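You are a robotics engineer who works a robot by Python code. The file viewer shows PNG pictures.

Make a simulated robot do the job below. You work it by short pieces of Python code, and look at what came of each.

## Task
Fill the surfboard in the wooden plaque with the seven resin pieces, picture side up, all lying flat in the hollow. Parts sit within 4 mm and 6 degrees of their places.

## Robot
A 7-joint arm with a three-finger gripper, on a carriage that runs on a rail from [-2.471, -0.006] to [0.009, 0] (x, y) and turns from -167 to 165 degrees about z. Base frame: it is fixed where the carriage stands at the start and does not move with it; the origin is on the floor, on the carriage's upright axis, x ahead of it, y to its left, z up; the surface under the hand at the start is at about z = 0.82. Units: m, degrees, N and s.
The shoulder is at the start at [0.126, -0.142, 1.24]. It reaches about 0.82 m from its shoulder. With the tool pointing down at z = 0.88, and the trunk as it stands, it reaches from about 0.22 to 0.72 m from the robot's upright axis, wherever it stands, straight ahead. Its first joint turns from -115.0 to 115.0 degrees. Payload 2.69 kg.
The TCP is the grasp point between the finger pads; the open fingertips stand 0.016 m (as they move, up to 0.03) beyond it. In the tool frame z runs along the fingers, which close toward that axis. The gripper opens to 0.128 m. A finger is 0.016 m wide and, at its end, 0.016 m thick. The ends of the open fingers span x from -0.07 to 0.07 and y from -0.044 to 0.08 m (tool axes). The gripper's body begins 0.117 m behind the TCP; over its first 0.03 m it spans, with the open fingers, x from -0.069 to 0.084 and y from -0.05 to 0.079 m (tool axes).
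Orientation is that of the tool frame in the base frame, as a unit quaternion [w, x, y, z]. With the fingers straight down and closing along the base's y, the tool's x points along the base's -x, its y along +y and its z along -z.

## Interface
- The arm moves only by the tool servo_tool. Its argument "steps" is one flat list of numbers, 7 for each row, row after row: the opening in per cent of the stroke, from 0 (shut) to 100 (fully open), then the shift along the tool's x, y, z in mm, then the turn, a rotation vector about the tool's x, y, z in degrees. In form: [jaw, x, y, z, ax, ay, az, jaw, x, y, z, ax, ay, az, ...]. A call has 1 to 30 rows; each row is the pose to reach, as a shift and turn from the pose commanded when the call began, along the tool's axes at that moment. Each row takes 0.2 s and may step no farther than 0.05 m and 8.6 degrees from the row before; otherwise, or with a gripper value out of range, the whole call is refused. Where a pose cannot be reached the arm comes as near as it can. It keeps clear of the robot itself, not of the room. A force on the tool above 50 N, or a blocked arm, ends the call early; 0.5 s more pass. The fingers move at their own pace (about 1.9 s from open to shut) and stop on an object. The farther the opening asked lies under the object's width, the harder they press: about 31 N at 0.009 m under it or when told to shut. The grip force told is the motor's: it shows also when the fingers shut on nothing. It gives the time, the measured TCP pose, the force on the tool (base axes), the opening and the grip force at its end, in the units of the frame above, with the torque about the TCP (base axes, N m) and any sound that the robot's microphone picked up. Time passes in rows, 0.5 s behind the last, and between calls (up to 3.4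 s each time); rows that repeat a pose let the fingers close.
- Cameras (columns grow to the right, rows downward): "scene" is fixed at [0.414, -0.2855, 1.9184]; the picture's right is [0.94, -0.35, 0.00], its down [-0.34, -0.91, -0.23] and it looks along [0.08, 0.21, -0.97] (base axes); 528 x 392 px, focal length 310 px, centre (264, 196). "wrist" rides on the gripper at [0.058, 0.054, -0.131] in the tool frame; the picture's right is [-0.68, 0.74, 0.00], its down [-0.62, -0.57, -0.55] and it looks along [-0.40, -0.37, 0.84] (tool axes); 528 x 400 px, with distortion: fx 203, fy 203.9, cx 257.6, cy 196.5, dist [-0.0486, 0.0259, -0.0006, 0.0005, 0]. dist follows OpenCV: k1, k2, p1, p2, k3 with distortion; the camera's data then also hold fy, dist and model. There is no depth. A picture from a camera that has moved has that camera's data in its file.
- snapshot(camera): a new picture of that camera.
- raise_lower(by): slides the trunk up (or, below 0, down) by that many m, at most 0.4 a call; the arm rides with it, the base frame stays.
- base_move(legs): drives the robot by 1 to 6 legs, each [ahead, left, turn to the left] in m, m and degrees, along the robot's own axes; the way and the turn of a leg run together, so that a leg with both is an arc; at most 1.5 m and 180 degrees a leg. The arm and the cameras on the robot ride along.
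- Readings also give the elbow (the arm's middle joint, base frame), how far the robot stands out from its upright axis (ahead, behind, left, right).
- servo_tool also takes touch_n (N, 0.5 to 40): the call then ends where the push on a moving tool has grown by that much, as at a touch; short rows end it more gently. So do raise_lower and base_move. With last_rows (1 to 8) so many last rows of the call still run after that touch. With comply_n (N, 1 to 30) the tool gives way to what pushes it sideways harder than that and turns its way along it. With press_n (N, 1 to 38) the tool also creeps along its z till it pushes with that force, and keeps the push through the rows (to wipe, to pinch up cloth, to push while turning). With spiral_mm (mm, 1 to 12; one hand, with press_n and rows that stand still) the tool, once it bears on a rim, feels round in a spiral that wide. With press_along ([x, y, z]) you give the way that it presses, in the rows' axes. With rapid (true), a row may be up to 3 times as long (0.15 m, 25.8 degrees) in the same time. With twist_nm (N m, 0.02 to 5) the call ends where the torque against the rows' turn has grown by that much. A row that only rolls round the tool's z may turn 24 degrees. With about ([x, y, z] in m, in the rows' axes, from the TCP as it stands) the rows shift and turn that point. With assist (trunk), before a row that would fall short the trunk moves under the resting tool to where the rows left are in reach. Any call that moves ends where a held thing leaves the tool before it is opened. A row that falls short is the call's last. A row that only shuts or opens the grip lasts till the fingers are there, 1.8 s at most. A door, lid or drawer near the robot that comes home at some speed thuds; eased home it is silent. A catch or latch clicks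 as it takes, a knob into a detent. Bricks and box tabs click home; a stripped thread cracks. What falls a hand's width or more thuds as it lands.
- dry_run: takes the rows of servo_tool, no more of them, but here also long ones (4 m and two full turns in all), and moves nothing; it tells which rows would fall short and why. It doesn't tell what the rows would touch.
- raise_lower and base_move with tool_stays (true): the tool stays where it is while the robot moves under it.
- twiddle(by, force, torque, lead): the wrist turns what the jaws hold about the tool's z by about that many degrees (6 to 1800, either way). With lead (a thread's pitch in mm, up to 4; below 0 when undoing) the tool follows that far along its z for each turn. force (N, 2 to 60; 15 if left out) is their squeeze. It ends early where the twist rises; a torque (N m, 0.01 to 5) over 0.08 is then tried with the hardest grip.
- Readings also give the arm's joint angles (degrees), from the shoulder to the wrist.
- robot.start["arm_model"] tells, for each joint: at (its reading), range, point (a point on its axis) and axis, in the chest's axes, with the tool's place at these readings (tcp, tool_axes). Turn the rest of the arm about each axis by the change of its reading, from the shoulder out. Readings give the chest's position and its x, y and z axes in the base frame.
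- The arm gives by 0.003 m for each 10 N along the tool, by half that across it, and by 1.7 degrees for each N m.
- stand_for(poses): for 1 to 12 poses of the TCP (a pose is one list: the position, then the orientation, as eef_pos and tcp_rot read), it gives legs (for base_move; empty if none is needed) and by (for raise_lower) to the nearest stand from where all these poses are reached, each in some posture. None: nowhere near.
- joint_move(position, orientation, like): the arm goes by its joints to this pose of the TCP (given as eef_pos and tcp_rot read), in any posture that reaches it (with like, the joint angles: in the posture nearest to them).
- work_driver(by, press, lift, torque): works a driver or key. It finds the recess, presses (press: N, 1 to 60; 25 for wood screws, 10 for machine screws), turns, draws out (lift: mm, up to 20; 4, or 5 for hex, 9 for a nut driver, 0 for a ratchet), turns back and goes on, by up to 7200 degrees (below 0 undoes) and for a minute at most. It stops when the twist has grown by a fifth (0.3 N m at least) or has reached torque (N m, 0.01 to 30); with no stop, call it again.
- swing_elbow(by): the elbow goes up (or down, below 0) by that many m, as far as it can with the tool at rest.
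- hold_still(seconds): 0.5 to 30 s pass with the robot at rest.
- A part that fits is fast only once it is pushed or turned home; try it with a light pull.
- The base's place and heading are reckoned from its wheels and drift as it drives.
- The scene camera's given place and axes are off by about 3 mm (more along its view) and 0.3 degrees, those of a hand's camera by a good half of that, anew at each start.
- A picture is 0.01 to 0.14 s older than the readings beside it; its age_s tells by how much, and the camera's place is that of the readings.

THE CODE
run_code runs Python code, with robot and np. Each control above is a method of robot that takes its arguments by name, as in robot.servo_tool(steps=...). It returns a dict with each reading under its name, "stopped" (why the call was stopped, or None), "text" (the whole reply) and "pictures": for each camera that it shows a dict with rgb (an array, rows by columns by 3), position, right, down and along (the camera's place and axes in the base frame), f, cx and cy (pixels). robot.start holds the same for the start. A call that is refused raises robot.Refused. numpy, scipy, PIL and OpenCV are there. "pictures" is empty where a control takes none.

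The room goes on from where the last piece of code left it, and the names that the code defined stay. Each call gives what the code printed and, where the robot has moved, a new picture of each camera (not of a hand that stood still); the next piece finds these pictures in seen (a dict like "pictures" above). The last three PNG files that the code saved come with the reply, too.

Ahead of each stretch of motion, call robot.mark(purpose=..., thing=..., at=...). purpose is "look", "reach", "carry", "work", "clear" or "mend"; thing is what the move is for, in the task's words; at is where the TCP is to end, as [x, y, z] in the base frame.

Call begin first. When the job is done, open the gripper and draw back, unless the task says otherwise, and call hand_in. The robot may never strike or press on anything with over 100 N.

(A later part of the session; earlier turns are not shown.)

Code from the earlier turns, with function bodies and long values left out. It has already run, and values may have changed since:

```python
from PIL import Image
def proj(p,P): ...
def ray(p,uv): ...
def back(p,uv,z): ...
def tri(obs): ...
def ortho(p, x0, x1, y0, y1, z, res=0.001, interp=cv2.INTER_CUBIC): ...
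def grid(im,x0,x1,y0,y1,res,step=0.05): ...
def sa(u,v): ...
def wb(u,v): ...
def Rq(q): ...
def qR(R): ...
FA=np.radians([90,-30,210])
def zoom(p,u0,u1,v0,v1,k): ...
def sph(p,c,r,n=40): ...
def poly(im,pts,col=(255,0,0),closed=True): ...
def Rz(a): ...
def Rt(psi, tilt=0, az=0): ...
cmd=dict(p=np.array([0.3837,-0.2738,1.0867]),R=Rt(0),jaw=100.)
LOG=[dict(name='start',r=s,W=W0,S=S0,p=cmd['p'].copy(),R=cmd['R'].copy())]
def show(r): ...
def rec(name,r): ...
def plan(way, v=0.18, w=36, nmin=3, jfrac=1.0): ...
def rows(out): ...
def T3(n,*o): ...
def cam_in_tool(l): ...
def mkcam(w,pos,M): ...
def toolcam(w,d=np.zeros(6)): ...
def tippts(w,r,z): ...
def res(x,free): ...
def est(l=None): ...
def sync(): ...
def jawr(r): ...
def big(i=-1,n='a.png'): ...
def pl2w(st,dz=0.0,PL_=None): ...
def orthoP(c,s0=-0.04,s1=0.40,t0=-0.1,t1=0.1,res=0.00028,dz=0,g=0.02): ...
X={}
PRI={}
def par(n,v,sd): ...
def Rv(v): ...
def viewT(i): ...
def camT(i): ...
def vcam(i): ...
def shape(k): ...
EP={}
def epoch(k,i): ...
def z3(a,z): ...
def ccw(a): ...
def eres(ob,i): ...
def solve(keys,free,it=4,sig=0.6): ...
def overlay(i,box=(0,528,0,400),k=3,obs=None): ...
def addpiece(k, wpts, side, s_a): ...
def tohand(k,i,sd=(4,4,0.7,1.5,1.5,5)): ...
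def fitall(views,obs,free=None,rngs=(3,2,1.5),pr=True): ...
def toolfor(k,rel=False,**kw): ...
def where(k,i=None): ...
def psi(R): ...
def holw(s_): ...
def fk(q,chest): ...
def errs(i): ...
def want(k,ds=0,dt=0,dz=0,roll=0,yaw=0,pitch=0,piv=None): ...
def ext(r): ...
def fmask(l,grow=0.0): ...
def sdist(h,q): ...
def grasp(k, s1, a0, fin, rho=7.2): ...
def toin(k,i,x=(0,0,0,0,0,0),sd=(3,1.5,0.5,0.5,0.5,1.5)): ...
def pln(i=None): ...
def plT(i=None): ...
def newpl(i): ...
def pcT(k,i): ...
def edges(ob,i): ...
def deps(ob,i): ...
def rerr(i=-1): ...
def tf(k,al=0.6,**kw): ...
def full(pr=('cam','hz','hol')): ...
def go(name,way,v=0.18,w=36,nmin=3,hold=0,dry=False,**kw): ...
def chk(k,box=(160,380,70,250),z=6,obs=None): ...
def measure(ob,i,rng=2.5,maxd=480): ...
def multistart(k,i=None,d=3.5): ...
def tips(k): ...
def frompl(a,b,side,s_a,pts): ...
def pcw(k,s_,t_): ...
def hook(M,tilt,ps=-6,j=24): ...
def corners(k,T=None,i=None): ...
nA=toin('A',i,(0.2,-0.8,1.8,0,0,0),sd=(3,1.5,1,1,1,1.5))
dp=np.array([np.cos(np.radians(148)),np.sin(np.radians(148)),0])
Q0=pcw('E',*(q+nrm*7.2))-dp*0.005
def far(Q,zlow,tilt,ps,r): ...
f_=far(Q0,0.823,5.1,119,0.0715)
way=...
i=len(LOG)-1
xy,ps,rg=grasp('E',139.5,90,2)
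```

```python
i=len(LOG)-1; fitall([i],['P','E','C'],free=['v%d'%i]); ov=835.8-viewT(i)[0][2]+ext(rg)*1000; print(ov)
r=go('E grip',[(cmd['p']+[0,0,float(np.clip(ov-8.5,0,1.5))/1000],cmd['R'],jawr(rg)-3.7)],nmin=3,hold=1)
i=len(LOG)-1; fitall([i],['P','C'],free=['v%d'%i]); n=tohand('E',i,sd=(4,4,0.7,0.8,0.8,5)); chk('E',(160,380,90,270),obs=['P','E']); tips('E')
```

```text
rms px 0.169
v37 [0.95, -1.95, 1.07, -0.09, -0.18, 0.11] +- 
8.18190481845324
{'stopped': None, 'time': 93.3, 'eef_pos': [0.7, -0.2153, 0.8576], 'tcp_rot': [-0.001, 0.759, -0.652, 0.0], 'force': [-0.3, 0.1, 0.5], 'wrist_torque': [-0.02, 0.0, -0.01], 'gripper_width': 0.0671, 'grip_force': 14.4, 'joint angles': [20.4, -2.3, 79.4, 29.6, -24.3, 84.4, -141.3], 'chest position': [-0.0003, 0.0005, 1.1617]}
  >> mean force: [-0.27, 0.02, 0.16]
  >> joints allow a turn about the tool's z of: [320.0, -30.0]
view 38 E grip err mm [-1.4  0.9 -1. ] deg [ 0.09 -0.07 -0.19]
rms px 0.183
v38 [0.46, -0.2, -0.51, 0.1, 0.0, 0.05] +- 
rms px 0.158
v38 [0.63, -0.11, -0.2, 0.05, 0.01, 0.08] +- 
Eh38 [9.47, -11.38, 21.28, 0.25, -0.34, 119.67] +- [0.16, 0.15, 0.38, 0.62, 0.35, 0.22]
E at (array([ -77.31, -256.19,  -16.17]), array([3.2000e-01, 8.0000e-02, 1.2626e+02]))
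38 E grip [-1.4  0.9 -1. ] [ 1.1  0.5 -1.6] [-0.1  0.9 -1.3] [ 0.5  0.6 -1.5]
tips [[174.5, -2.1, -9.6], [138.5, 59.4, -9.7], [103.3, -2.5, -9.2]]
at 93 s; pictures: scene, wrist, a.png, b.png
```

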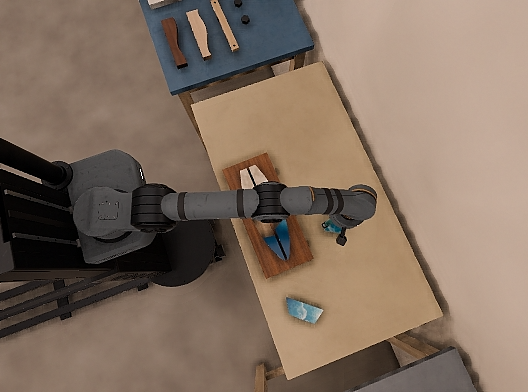

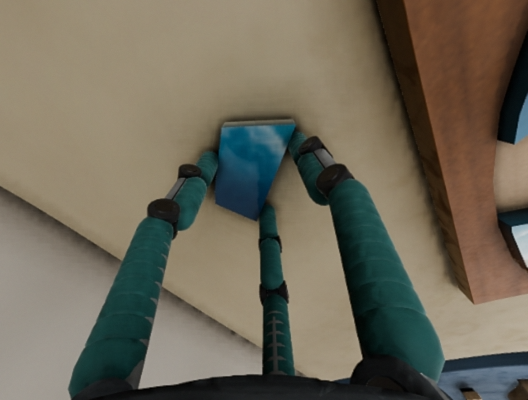

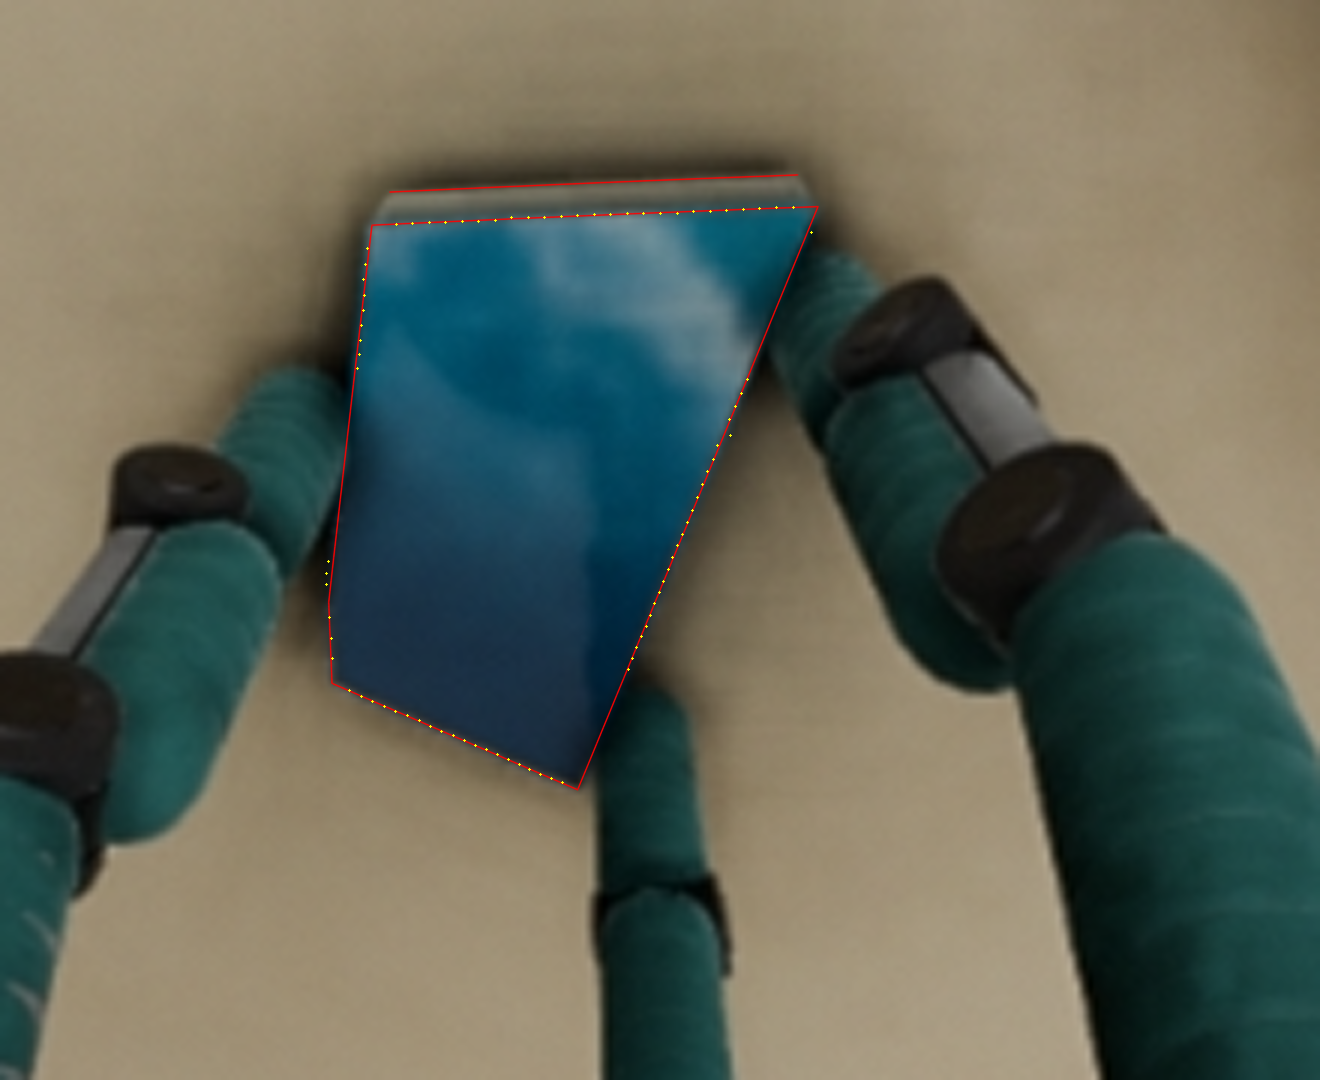

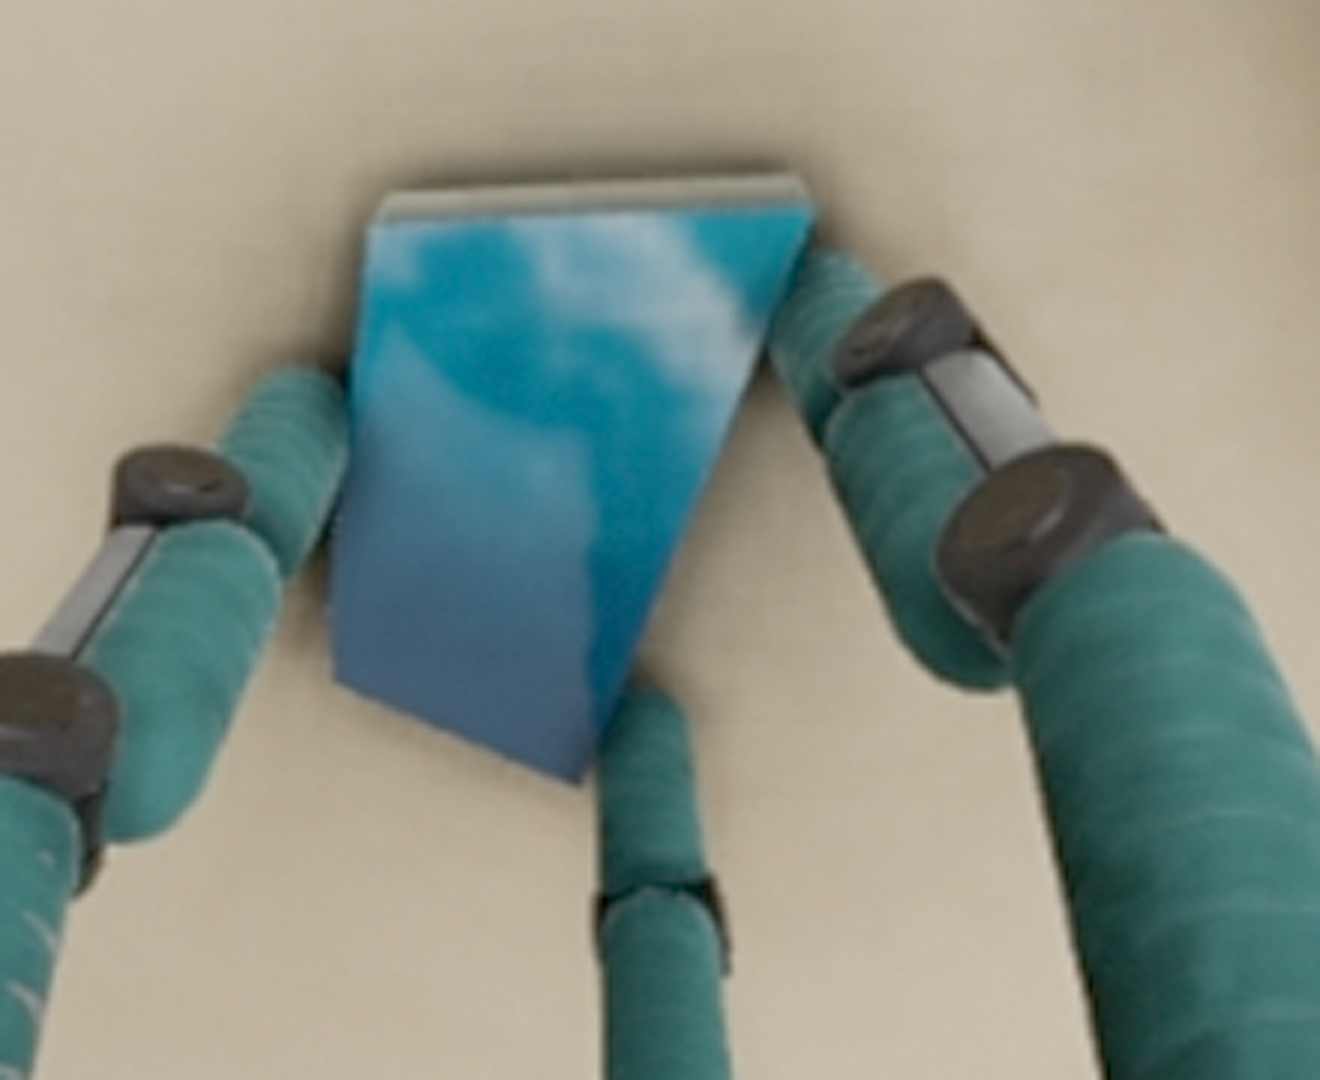

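```python
p,R=toolfor('E',ds=0.3,dt=-3,dz=27.5,roll=-5.5,piv=5); print(p,psi(R)); j=cmd['jaw']
robot.mark(purpose='carry',thing='blue middle resin piece',at=[float(v) for v in toolfor('E',dz=10.5,roll=-5.5,piv=5)[0]])
c0=cmd['p']
r=go('E carry',[(c0+[-0.005,0.002,0.035],Rt(92),j),(c0+[-0.04,0.014,0.06],Rt(68),j),(p+[0.012,-0.003,0.015],R,j),(p+[0,0,0.003],R,j),(p,R,j)],v=0.17,w=39,hold=1)
full(('cam','hz','shE')); 
for k in 'EBAC': corners(k)
errs(len(LOG)-1)
Image.fromarray(overlay(len(LOG)-1)).save('a.png')
```

```text
[ 0.46863333 -0.1496849   0.89931929] -27.586791885886534
{'stopped': None, 'time': 98.0, 'eef_pos': [0.4698, -0.1495, 0.8993], 'tcp_rot': [0.047, 0.236, 0.971, 0.01], 'force': [-1.2, 0.4, 0.2], 'wrist_torque': [-0.01, -0.01, 0.01], 'gripper_width': 0.0671, 'grip_force': 14.5, 'joint angles': [8.1, 21.2, 29.1, 137.3, 14.1, 10.4, -21.0], 'chest position': [0.0009, -0.0006, 1.1613]}
  >> joints allow a turn about the tool's z of: [200.0, -190.0]
view 39 E carry err mm [ 1.2  0.2 -0. ] deg [-0.06  0.26  0.15]
cam [1.21, 0.52, 2.1, 0.1, -0.26, -0.07]
hz [819.81, 16.01, 7.65]
shE [93.0, 5.0, 188.44, 5.0, 170.05, 55.36, 115.89, 50.02, 101.79, 46.61]
pl [492.91, -287.99, 843.64, 92.2]
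pl8 [492.87, -288.07, 844.26, 92.2]
v39 [-0.34, -0.1, -0.02, -0.06, -0.09, 0.1]
Di9 [0.09, 1.04, 1.94, -0.39, -0.03, -0.02]
Bi15 [-0.51, -0.21, 1.68, 0.28, 0.04, 0.3]
Ci21 [-1.02, 0.61, 1.94, -0.14, 0.02, -0.05]
Fi33 [-1.19, -1.0, 1.84, -0.14, 0.34, 0.28]
Eh38 [9.63, -11.35, 20.99, 0.03, -0.48, 119.77]
G0 [480.78, -461.96, -38.6]
Ai34 [0.13, -0.75, 2.05, -0.34, 0.17, 0.05]
 bottom corners (s,t,z over rim,gap): [(93.3, 1.1, 19.2, -3.0), (188.8, 1.7, 19.2, -2.41), (170.1, 51.7, 14.4, 3.64), (115.9, 46.1, 14.9, 3.86), (101.9, 42.6, 15.2, 4.06)]
 tips [[174.7, -4.2, 26.2], [138.5, 56.8, 20.6], [103.5, -4.9, 26.9]]
 bottom corners (s,t,z over rim,gap): [(-0.4, 4.6, -6.5, 0.45), (92.3, 5.1, -6.6, 0.93), (101.0, 46.8, -6.4, -0.29), (60.3, 36.6, -6.4, 0.24), (14.1, 15.7, -6.4, 0.35)]
 tips [[174.7, -4.2, 26.2], [138.5, 56.8, 20.6], [103.5, -4.9, 26.9]]
 bottom corners (s,t,z over rim,gap): [(189.6, 4.1, -5.8, -0.02), (249.9, 4.2, -6.0, 0.03), (270.0, 49.9, -6.3, 0.04), (236.0, 54.5, -6.2, 0.23), (171.0, 55.2, -6.1, 0.25)]
 tips [[174.7, -4.2, 26.2], [138.5, 56.8, 20.6], [103.5, -4.9, 26.9]]
 bottom corners (s,t,z over rim,gap): [(-1.0, -4.4, -6.2, 0.21), (112.6, -4.5, -6.3, 0.32), (137.9, -52.0, -6.2, 0.12), (115.9, -49.7, -6.2, 0.25), (61.1, -36.8, -6.2, 0.27), (13.7, -15.4, -6.2, 0.28)]
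 tips [[174.7, -4.2, 26.2], [138.5, 56.8, 20.6], [103.5, -4.9, 26.9]]
39 E carry [ 1.2  0.2 -0. ] [ 1.  -0.2 -0.8] [ 1.1 -0.7 -1.2] [ 0.7 -0.1 -0.4]
at 98 s; pictures: scene, wrist, a.png
```

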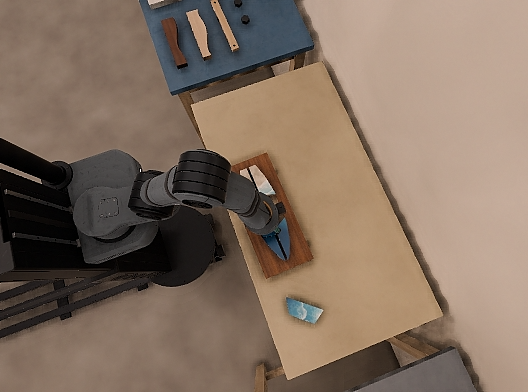

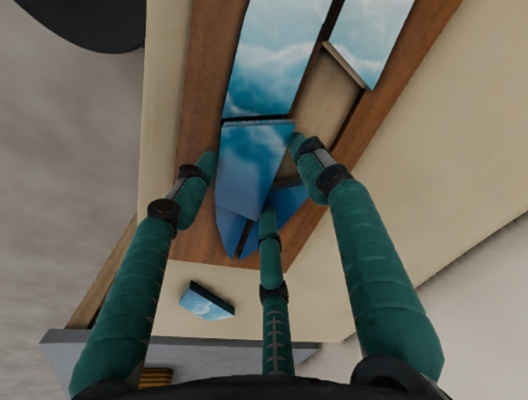

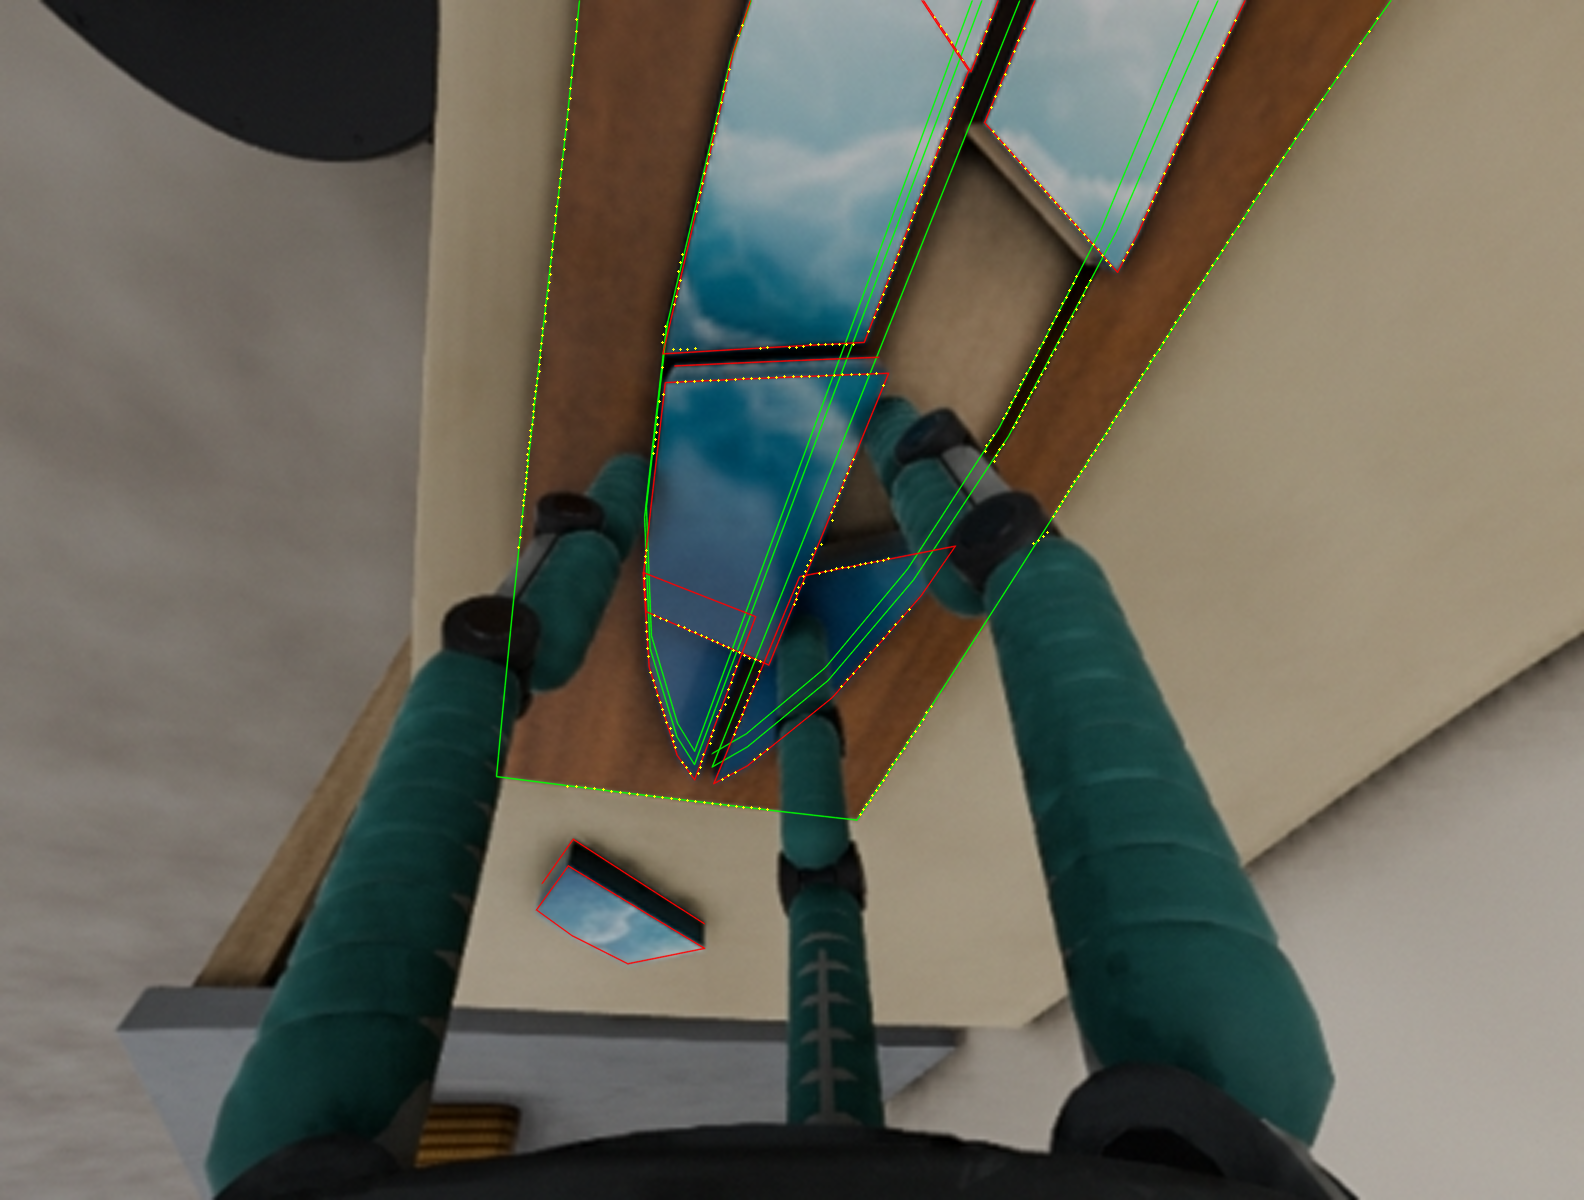

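```python
al=0.4; kw=dict(roll=-6,pitch=1.0,piv=(103,5))
corners('E',want('E',ds=-0.25,dt=0.2,dz=11.1,**kw))
way=[tf('E',al,ds=0.1,dt=-3.5,dz=20,**kw),tf('E',al,ds=0,dt=-2.8,dz=11.6,**kw),tf('E',al,ds=-0.25,dt=0.3,dz=11.3,**kw)]
r=go('E in',way,v=0.008,w=8,touch_n=4); chk('E',(160,380,90,270),obs=['P','A','C','D','E']); corners('E')
```

```text
bottom corners (s,t,z over rim,gap): [(92.7, 5.2, 3.1, 1.01), (188.2, 5.1, 1.5, 0.92), (169.7, 55.2, -3.5, 0.18), (115.6, 49.9, -2.0, -0.0), (101.5, 46.5, -1.4, 0.06)]
 tips [[174.3, -0.7, 8.8], [138.4, 60.6, 3.2], [103.2, -0.8, 10.6]]
rows 14 left mm [-3.2 -0.4 -0.8]
{'stopped': "stopped in row 13: the force on the tool changed by as much as was asked; the commanded pose now lies on the row's line, as far along as the tool got", 'time': 101.0, 'eef_pos': [0.4682, -0.1514, 0.8838], 'tcp_rot': [0.055, 0.239, 0.969, 0.007], 'force': [-1.3, -0.8, 2.3], 'wrist_torque': [0.16, 0.02, 0.06], 'gripper_width': 0.0671, 'grip_force': 14.8, 'joint angles': [5.6, 25.0, 32.6, 137.8, 32.8, 5.2, -38.1], 'chest position': [0.0005, -0.0005, 1.1613]}
  >> joints allow a turn about the tool's z of: [220.0, -140.0]
  >> stopped in row 13: the force on the tool changed by as much as was asked; the commanded pose now lies on the row's line, as far along as the tool got
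view 40 E in err mm [-0.  -2.   0.8] deg [ 0.44 -0.13  0.04]
rms px 0.128
v40 [0.99, 0.04, -0.67, -0.02, -0.06, 0.04] +- 
Eh38 [9.81, -11.34, 20.79, 0.03, -0.75, 119.77] +- [0.16, 0.15, 0.39, 0.63, 0.36, 0.23]
E at (array([-0.73, -1.78,  8.99]), array([-6.3 ,  0.29, -0.06]))
40 E in [-0.  -2.   0.8] [-0.5 -0.6  0.8] [ 1.3 -1.5 -0.9] [ 0.7 -1.3  0.1]
 bottom corners (s,t,z over rim,gap): [(92.2, 1.6, 4.1, -2.52), (187.6, 1.5, 3.7, -2.64), (169.3, 51.6, -1.8, 3.72), (115.1, 46.3, -0.9, 3.45), (101.0, 43.0, -0.5, 3.5)]
 tips [[173.5, -4.3, 10.4], [137.7, 56.9, 4.3], [102.3, -4.4, 11.8]]
at 101 s; pictures: scene, wrist, a.png, b.png
```

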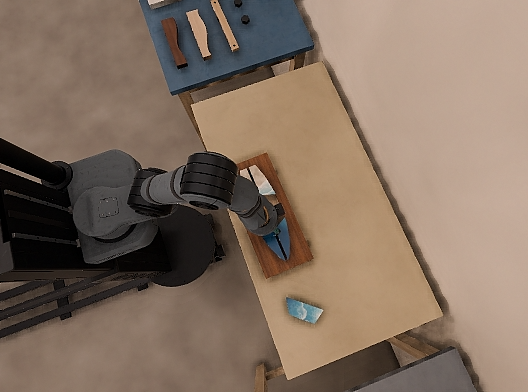

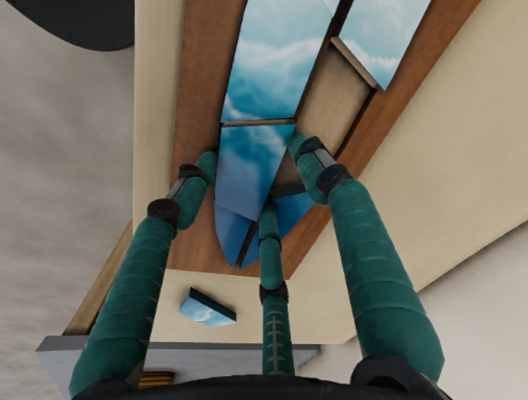

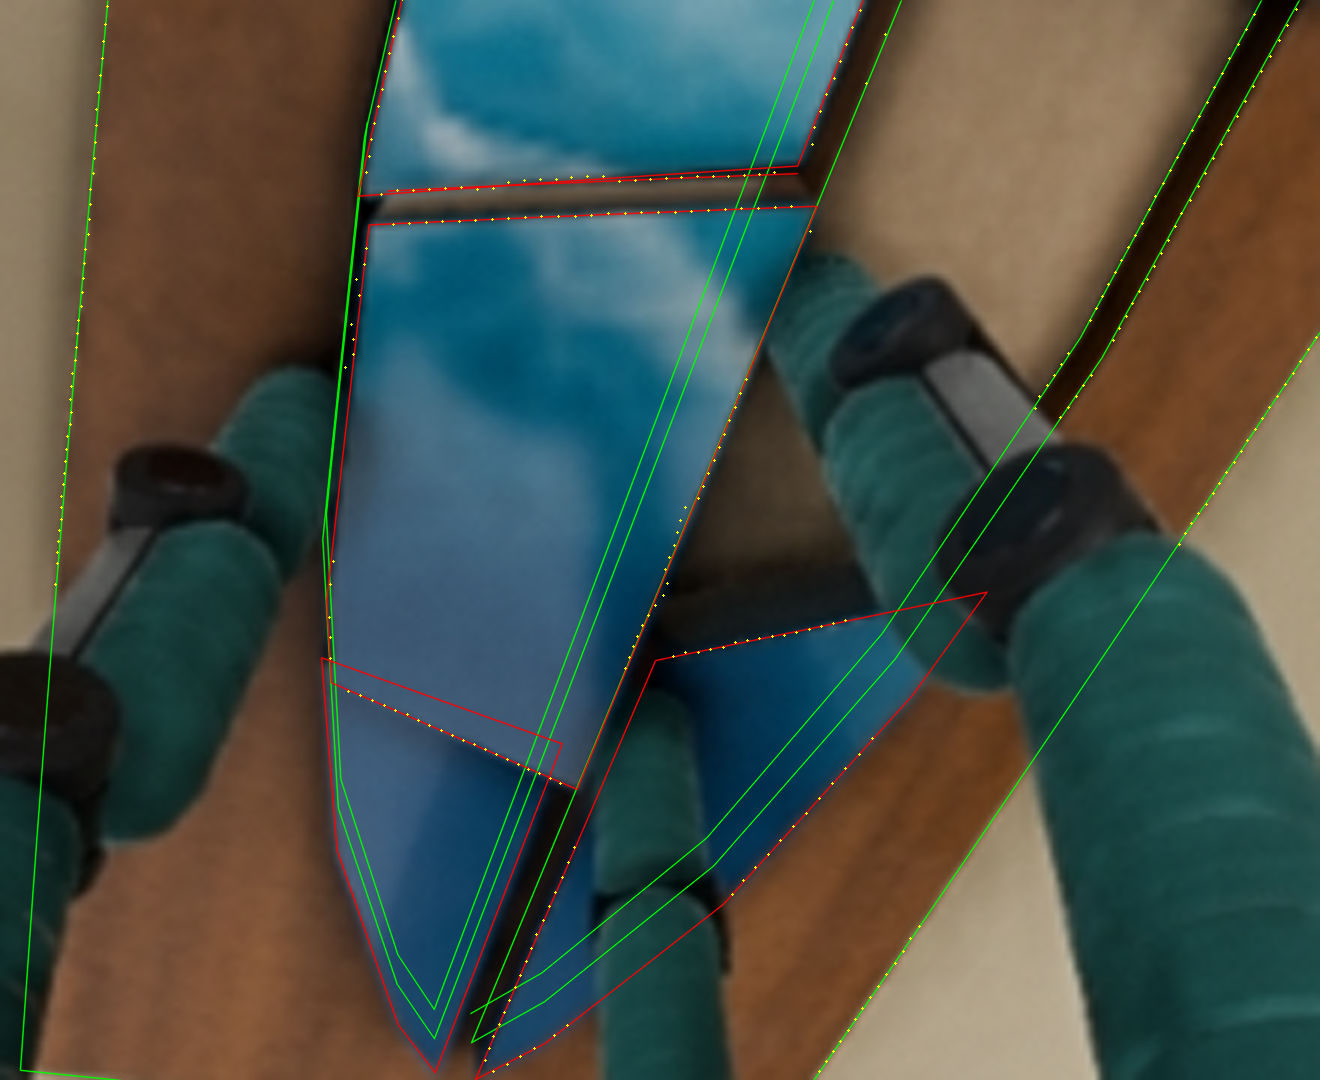

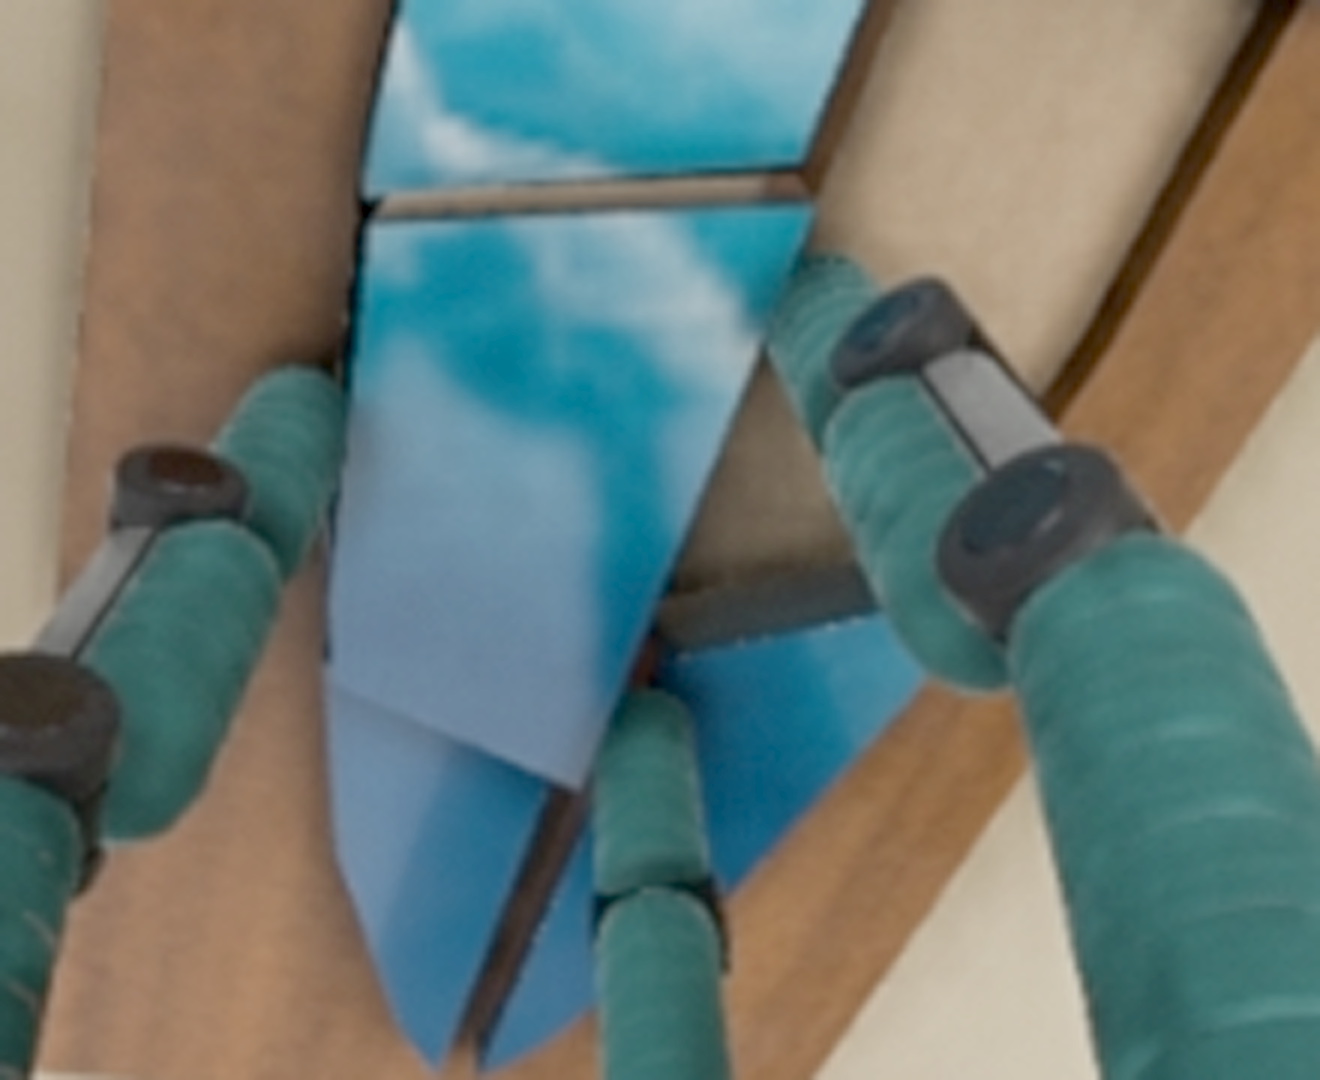

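```python
r=robot.hold_still(seconds=0.5); print(r['text']); rec('E still',r); i=len(LOG)-1; viewT(i); PRI['v%d'%i][1][:3]=0.8
nA2=toin('A',40,X[nA],sd=(2,1.5,0.5,0.5,0.5,1.5))
fitall([i],['P','A','B','C','D','E'],free=['v%d'%i,nA2,n]); corners('E'); corners('A')
ims=[zoom(LOG[k]['W'],205,315,100,145,14)[0] for k in (39,i)]; Image.fromarray((255*(np.vstack(ims)/255.)**0.6).astype(np.uint8)).save('b.png')
Image.fromarray(overlay(i,(205,315,100,145),14)).save('a.png')
```

```text
time: 101.5
eef_pos: [0.4681, -0.1514, 0.8837]
tcp_rot: [0.056, 0.241, 0.969, 0.007]
force: [-0.7, -0.6, 4.6]
mean force: [-1.21, 0.14, 4.09]
wrist_torque: [0.22, -0.05, 0.05]
gripper_width: 0.0671
grip_force: 14.2
joint angles: [5.2, 25.7, 32.7, 137.6, 33.5, 5.4, -39.1]
elbow: [0.3708, -0.1072, 1.3883]
trunk travel left (down, up): [-0.779, 0.211]
robot x, y, heading: [-0.0008, 0.0027, -0.1]
stands out: [0.526, 2.681, 0.231, 0.219]
chest position: [0.0004, -0.0006, 1.1614]
chest axes: [[1.0, 0.0, 0.0005], [0.0, 1.0, 0.0], [-0.0005, 0.0, 1.0]]
view 41 E still err mm [-0.1 -2.   0.7] deg [ 0.43 -0.24 -0.18]
rms px 0.122
v41 [1.07, 0.1, -0.74, 0.02, -0.04, 0.14] +- 
Ai40 [-0.23, -0.76, 1.83, -0.62, 0.28, 0.1] +- [0.18, 0.1, 0.3, 0.45, 0.45, 0.16]
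Eh38 [9.79, -11.34, 20.8, 0.05, -0.76, 119.79] +- [0.16, 0.15, 0.39, 0.63, 0.36, 0.23]
 bottom corners (s,t,z over rim,gap): [(92.1, 1.6, 4.0, -2.52), (187.6, 1.5, 3.6, -2.67), (169.3, 51.6, -1.9, 3.75), (115.1, 46.3, -1.1, 3.46), (101.0, 43.0, -0.6, 3.51)]
 tips [[173.4, -4.4, 10.4], [137.7, 56.9, 4.2], [102.2, -4.4, 11.6]]
 bottom corners (s,t,z over rim,gap): [(189.2, 4.0, -5.8, -0.14), (249.5, 4.1, -6.1, -0.03), (269.6, 49.9, -6.7, 0.15), (235.6, 54.4, -6.6, 0.35), (170.6, 55.1, -6.3, 0.35)]
 tips [[173.4, -4.4, 10.4], [137.7, 56.9, 4.2], [102.2, -4.4, 11.6]]
at 102 s; pictures: scene, wrist, b.png, a.png
```

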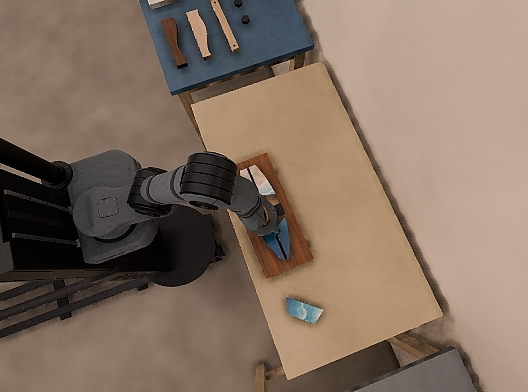

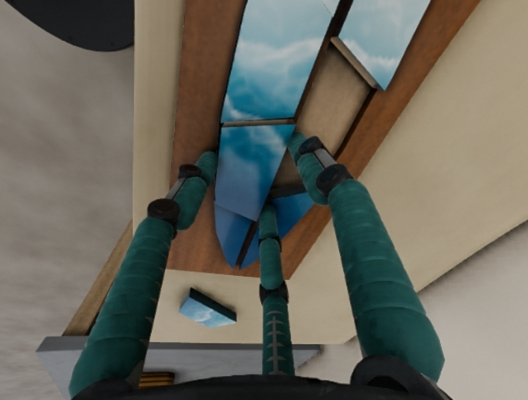

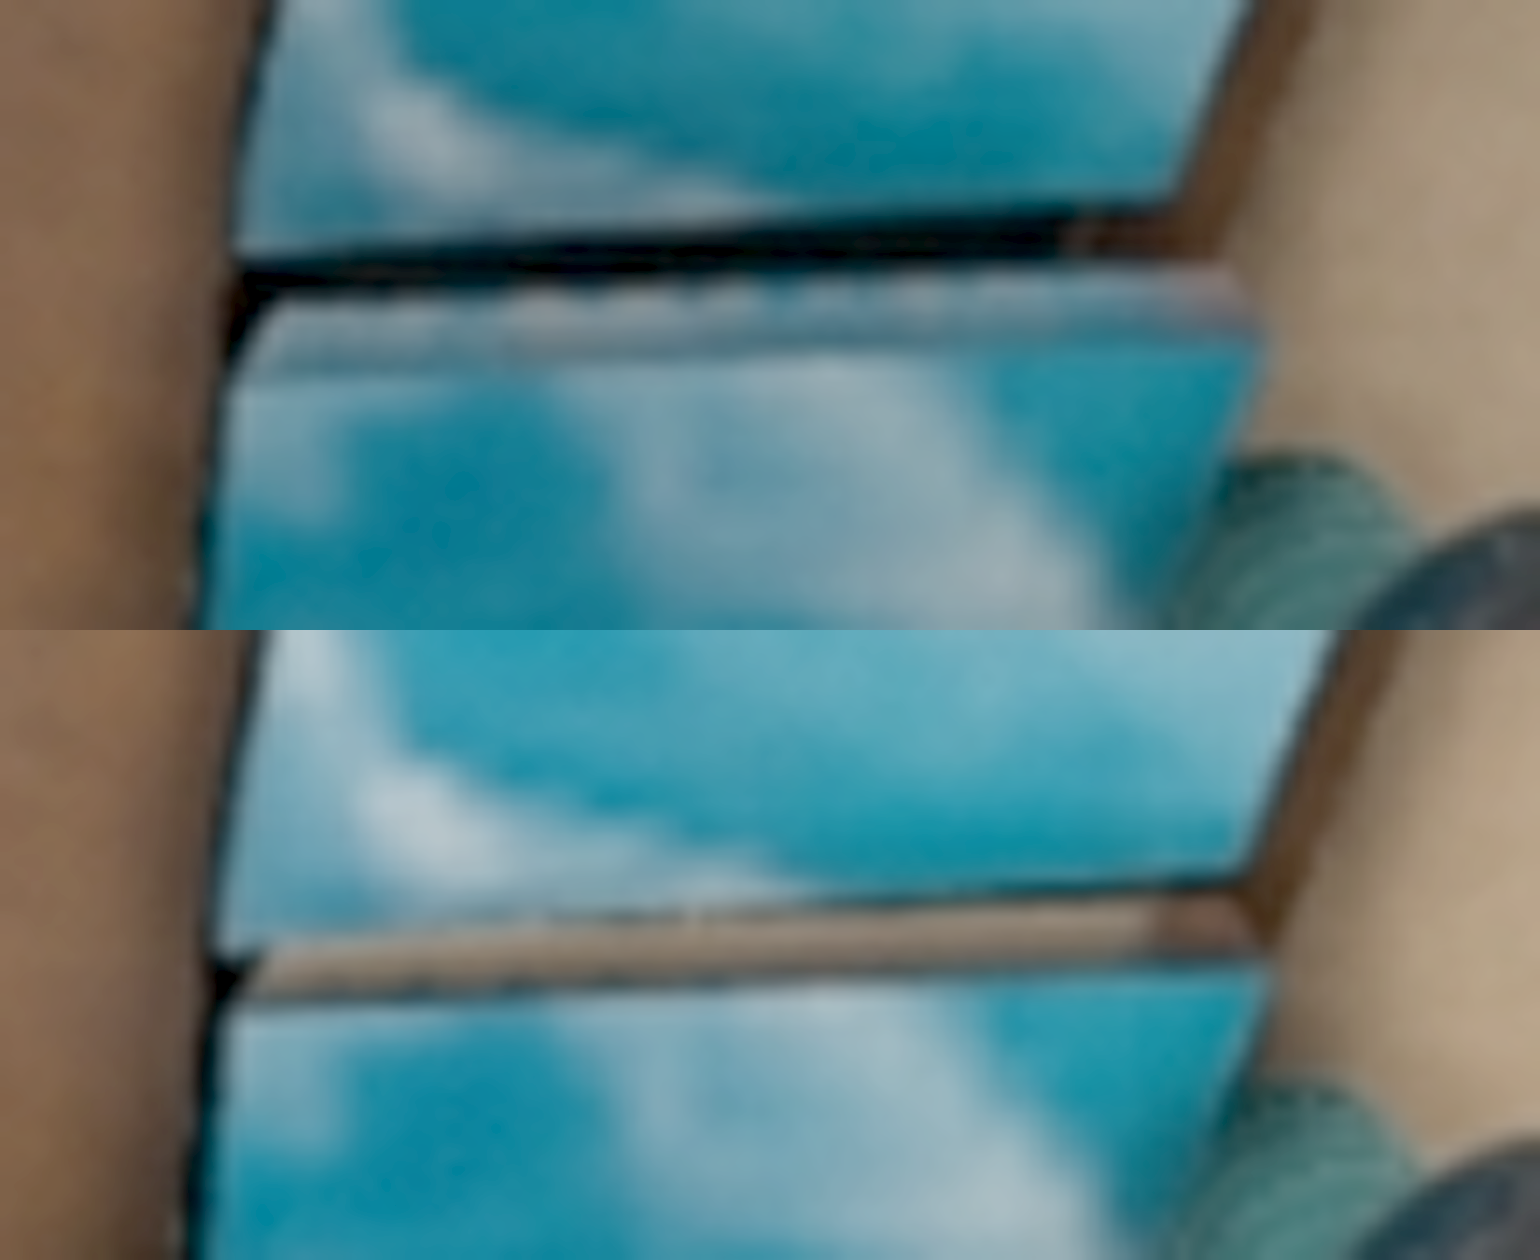

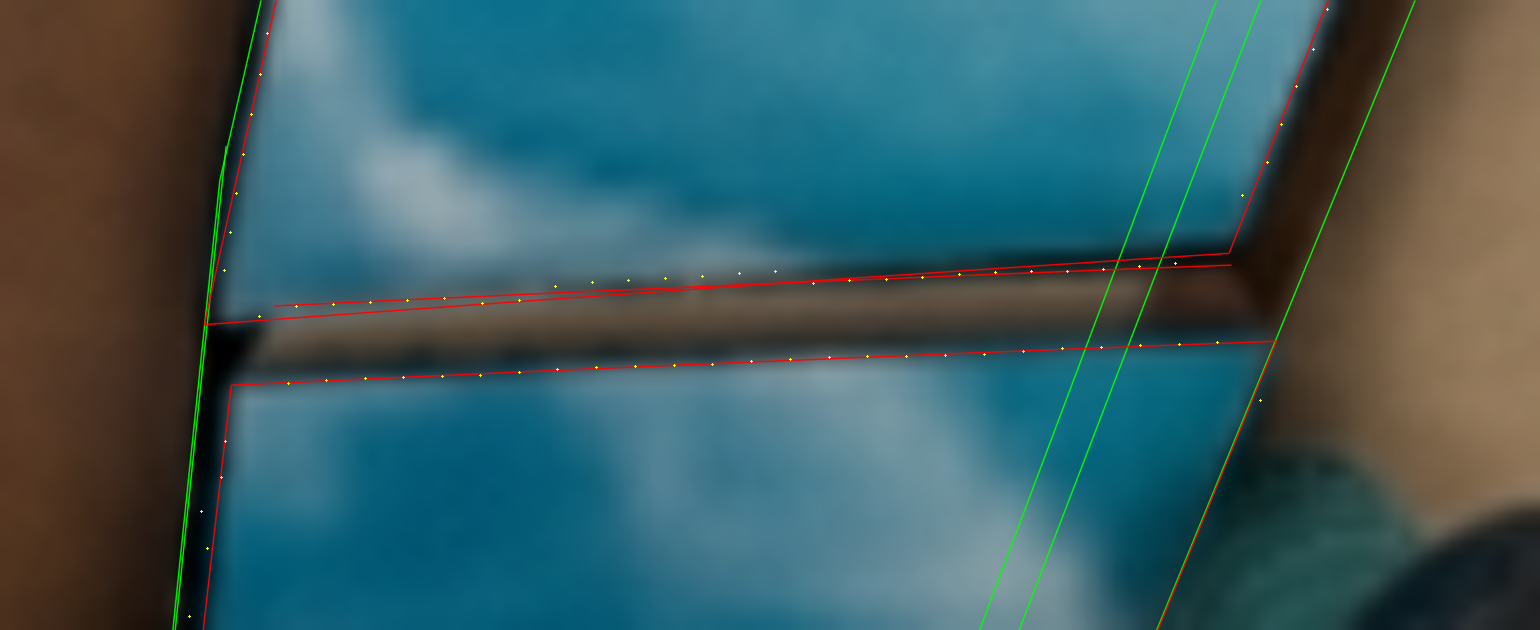

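```python
al=0.7; kw=dict(roll=-6,pitch=0.4,piv=(103,5))
way=[tf('E',al,ds=-0.2,dt=-2.2,dz=12.2,**kw),tf('E',al,ds=-0.3,dt=0.1,dz=11.9,**kw)]
print([np.round((w_[0]-cmd['p'])*1e3,1) for w_ in way])
r=go('E in2',way,v=0.005,w=8,touch_n=6); chk('E',(160,380,90,270),obs=['P','A','C','D','E']); corners('E')
```

```text
[array([-0.8, -0.3,  0.2]), array([-3.1, -0.5, -0.1])]
{'stopped': None, 'time': 103.0, 'eef_pos': [0.4663, -0.1508, 0.884], 'tcp_rot': [0.053, 0.24, 0.969, 0.006], 'force': [0.7, -0.5, 3.8], 'wrist_torque': [0.19, -0.11, -0.06], 'gripper_width': 0.0671, 'grip_force': 14.1, 'joint angles': [6.8, 23.3, 32.5, 138.1, 30.6, 5.2, -35.3], 'chest position': [0.0006, -0.0003, 1.1613]}
  >> joints allow a turn about the tool's z of: [230.0, -140.0]
view 42 E in2 err mm [ 1.2 -0.9  1.1] deg [ 0.28 -0.05 -0.17]
rms px 0.13
v42 [0.95, -0.12, -0.67, 0.04, -0.0, 0.11] +- 
Eh38 [9.56, -11.14, 20.57, -0.28, -0.67, 120.09] +- [0.16, 0.16, 0.41, 0.64, 0.38, 0.25]
E at (array([-0.99, -0.63,  9.16]), array([-6.28,  0.32,  0.22]))
42 E in2 [ 1.2 -0.9  1.1] [ 2.  -1.2  0.4] [ 2.7 -1.2 -1. ] [ 2.5 -1.2  0.1]
 bottom corners (s,t,z over rim,gap): [(92.0, 2.6, 4.3, -1.56), (187.5, 2.9, 3.8, -1.22), (168.9, 52.9, -1.6, 2.35), (114.7, 47.4, -0.7, 2.28), (100.7, 44.0, -0.3, 2.41)]
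 tips [[173.1, -2.9, 10.2], [137.4, 58.4, 4.4], [101.9, -3.0, 11.5]]
at 103 s; pictures: scene, wrist, a.png, b.png
```

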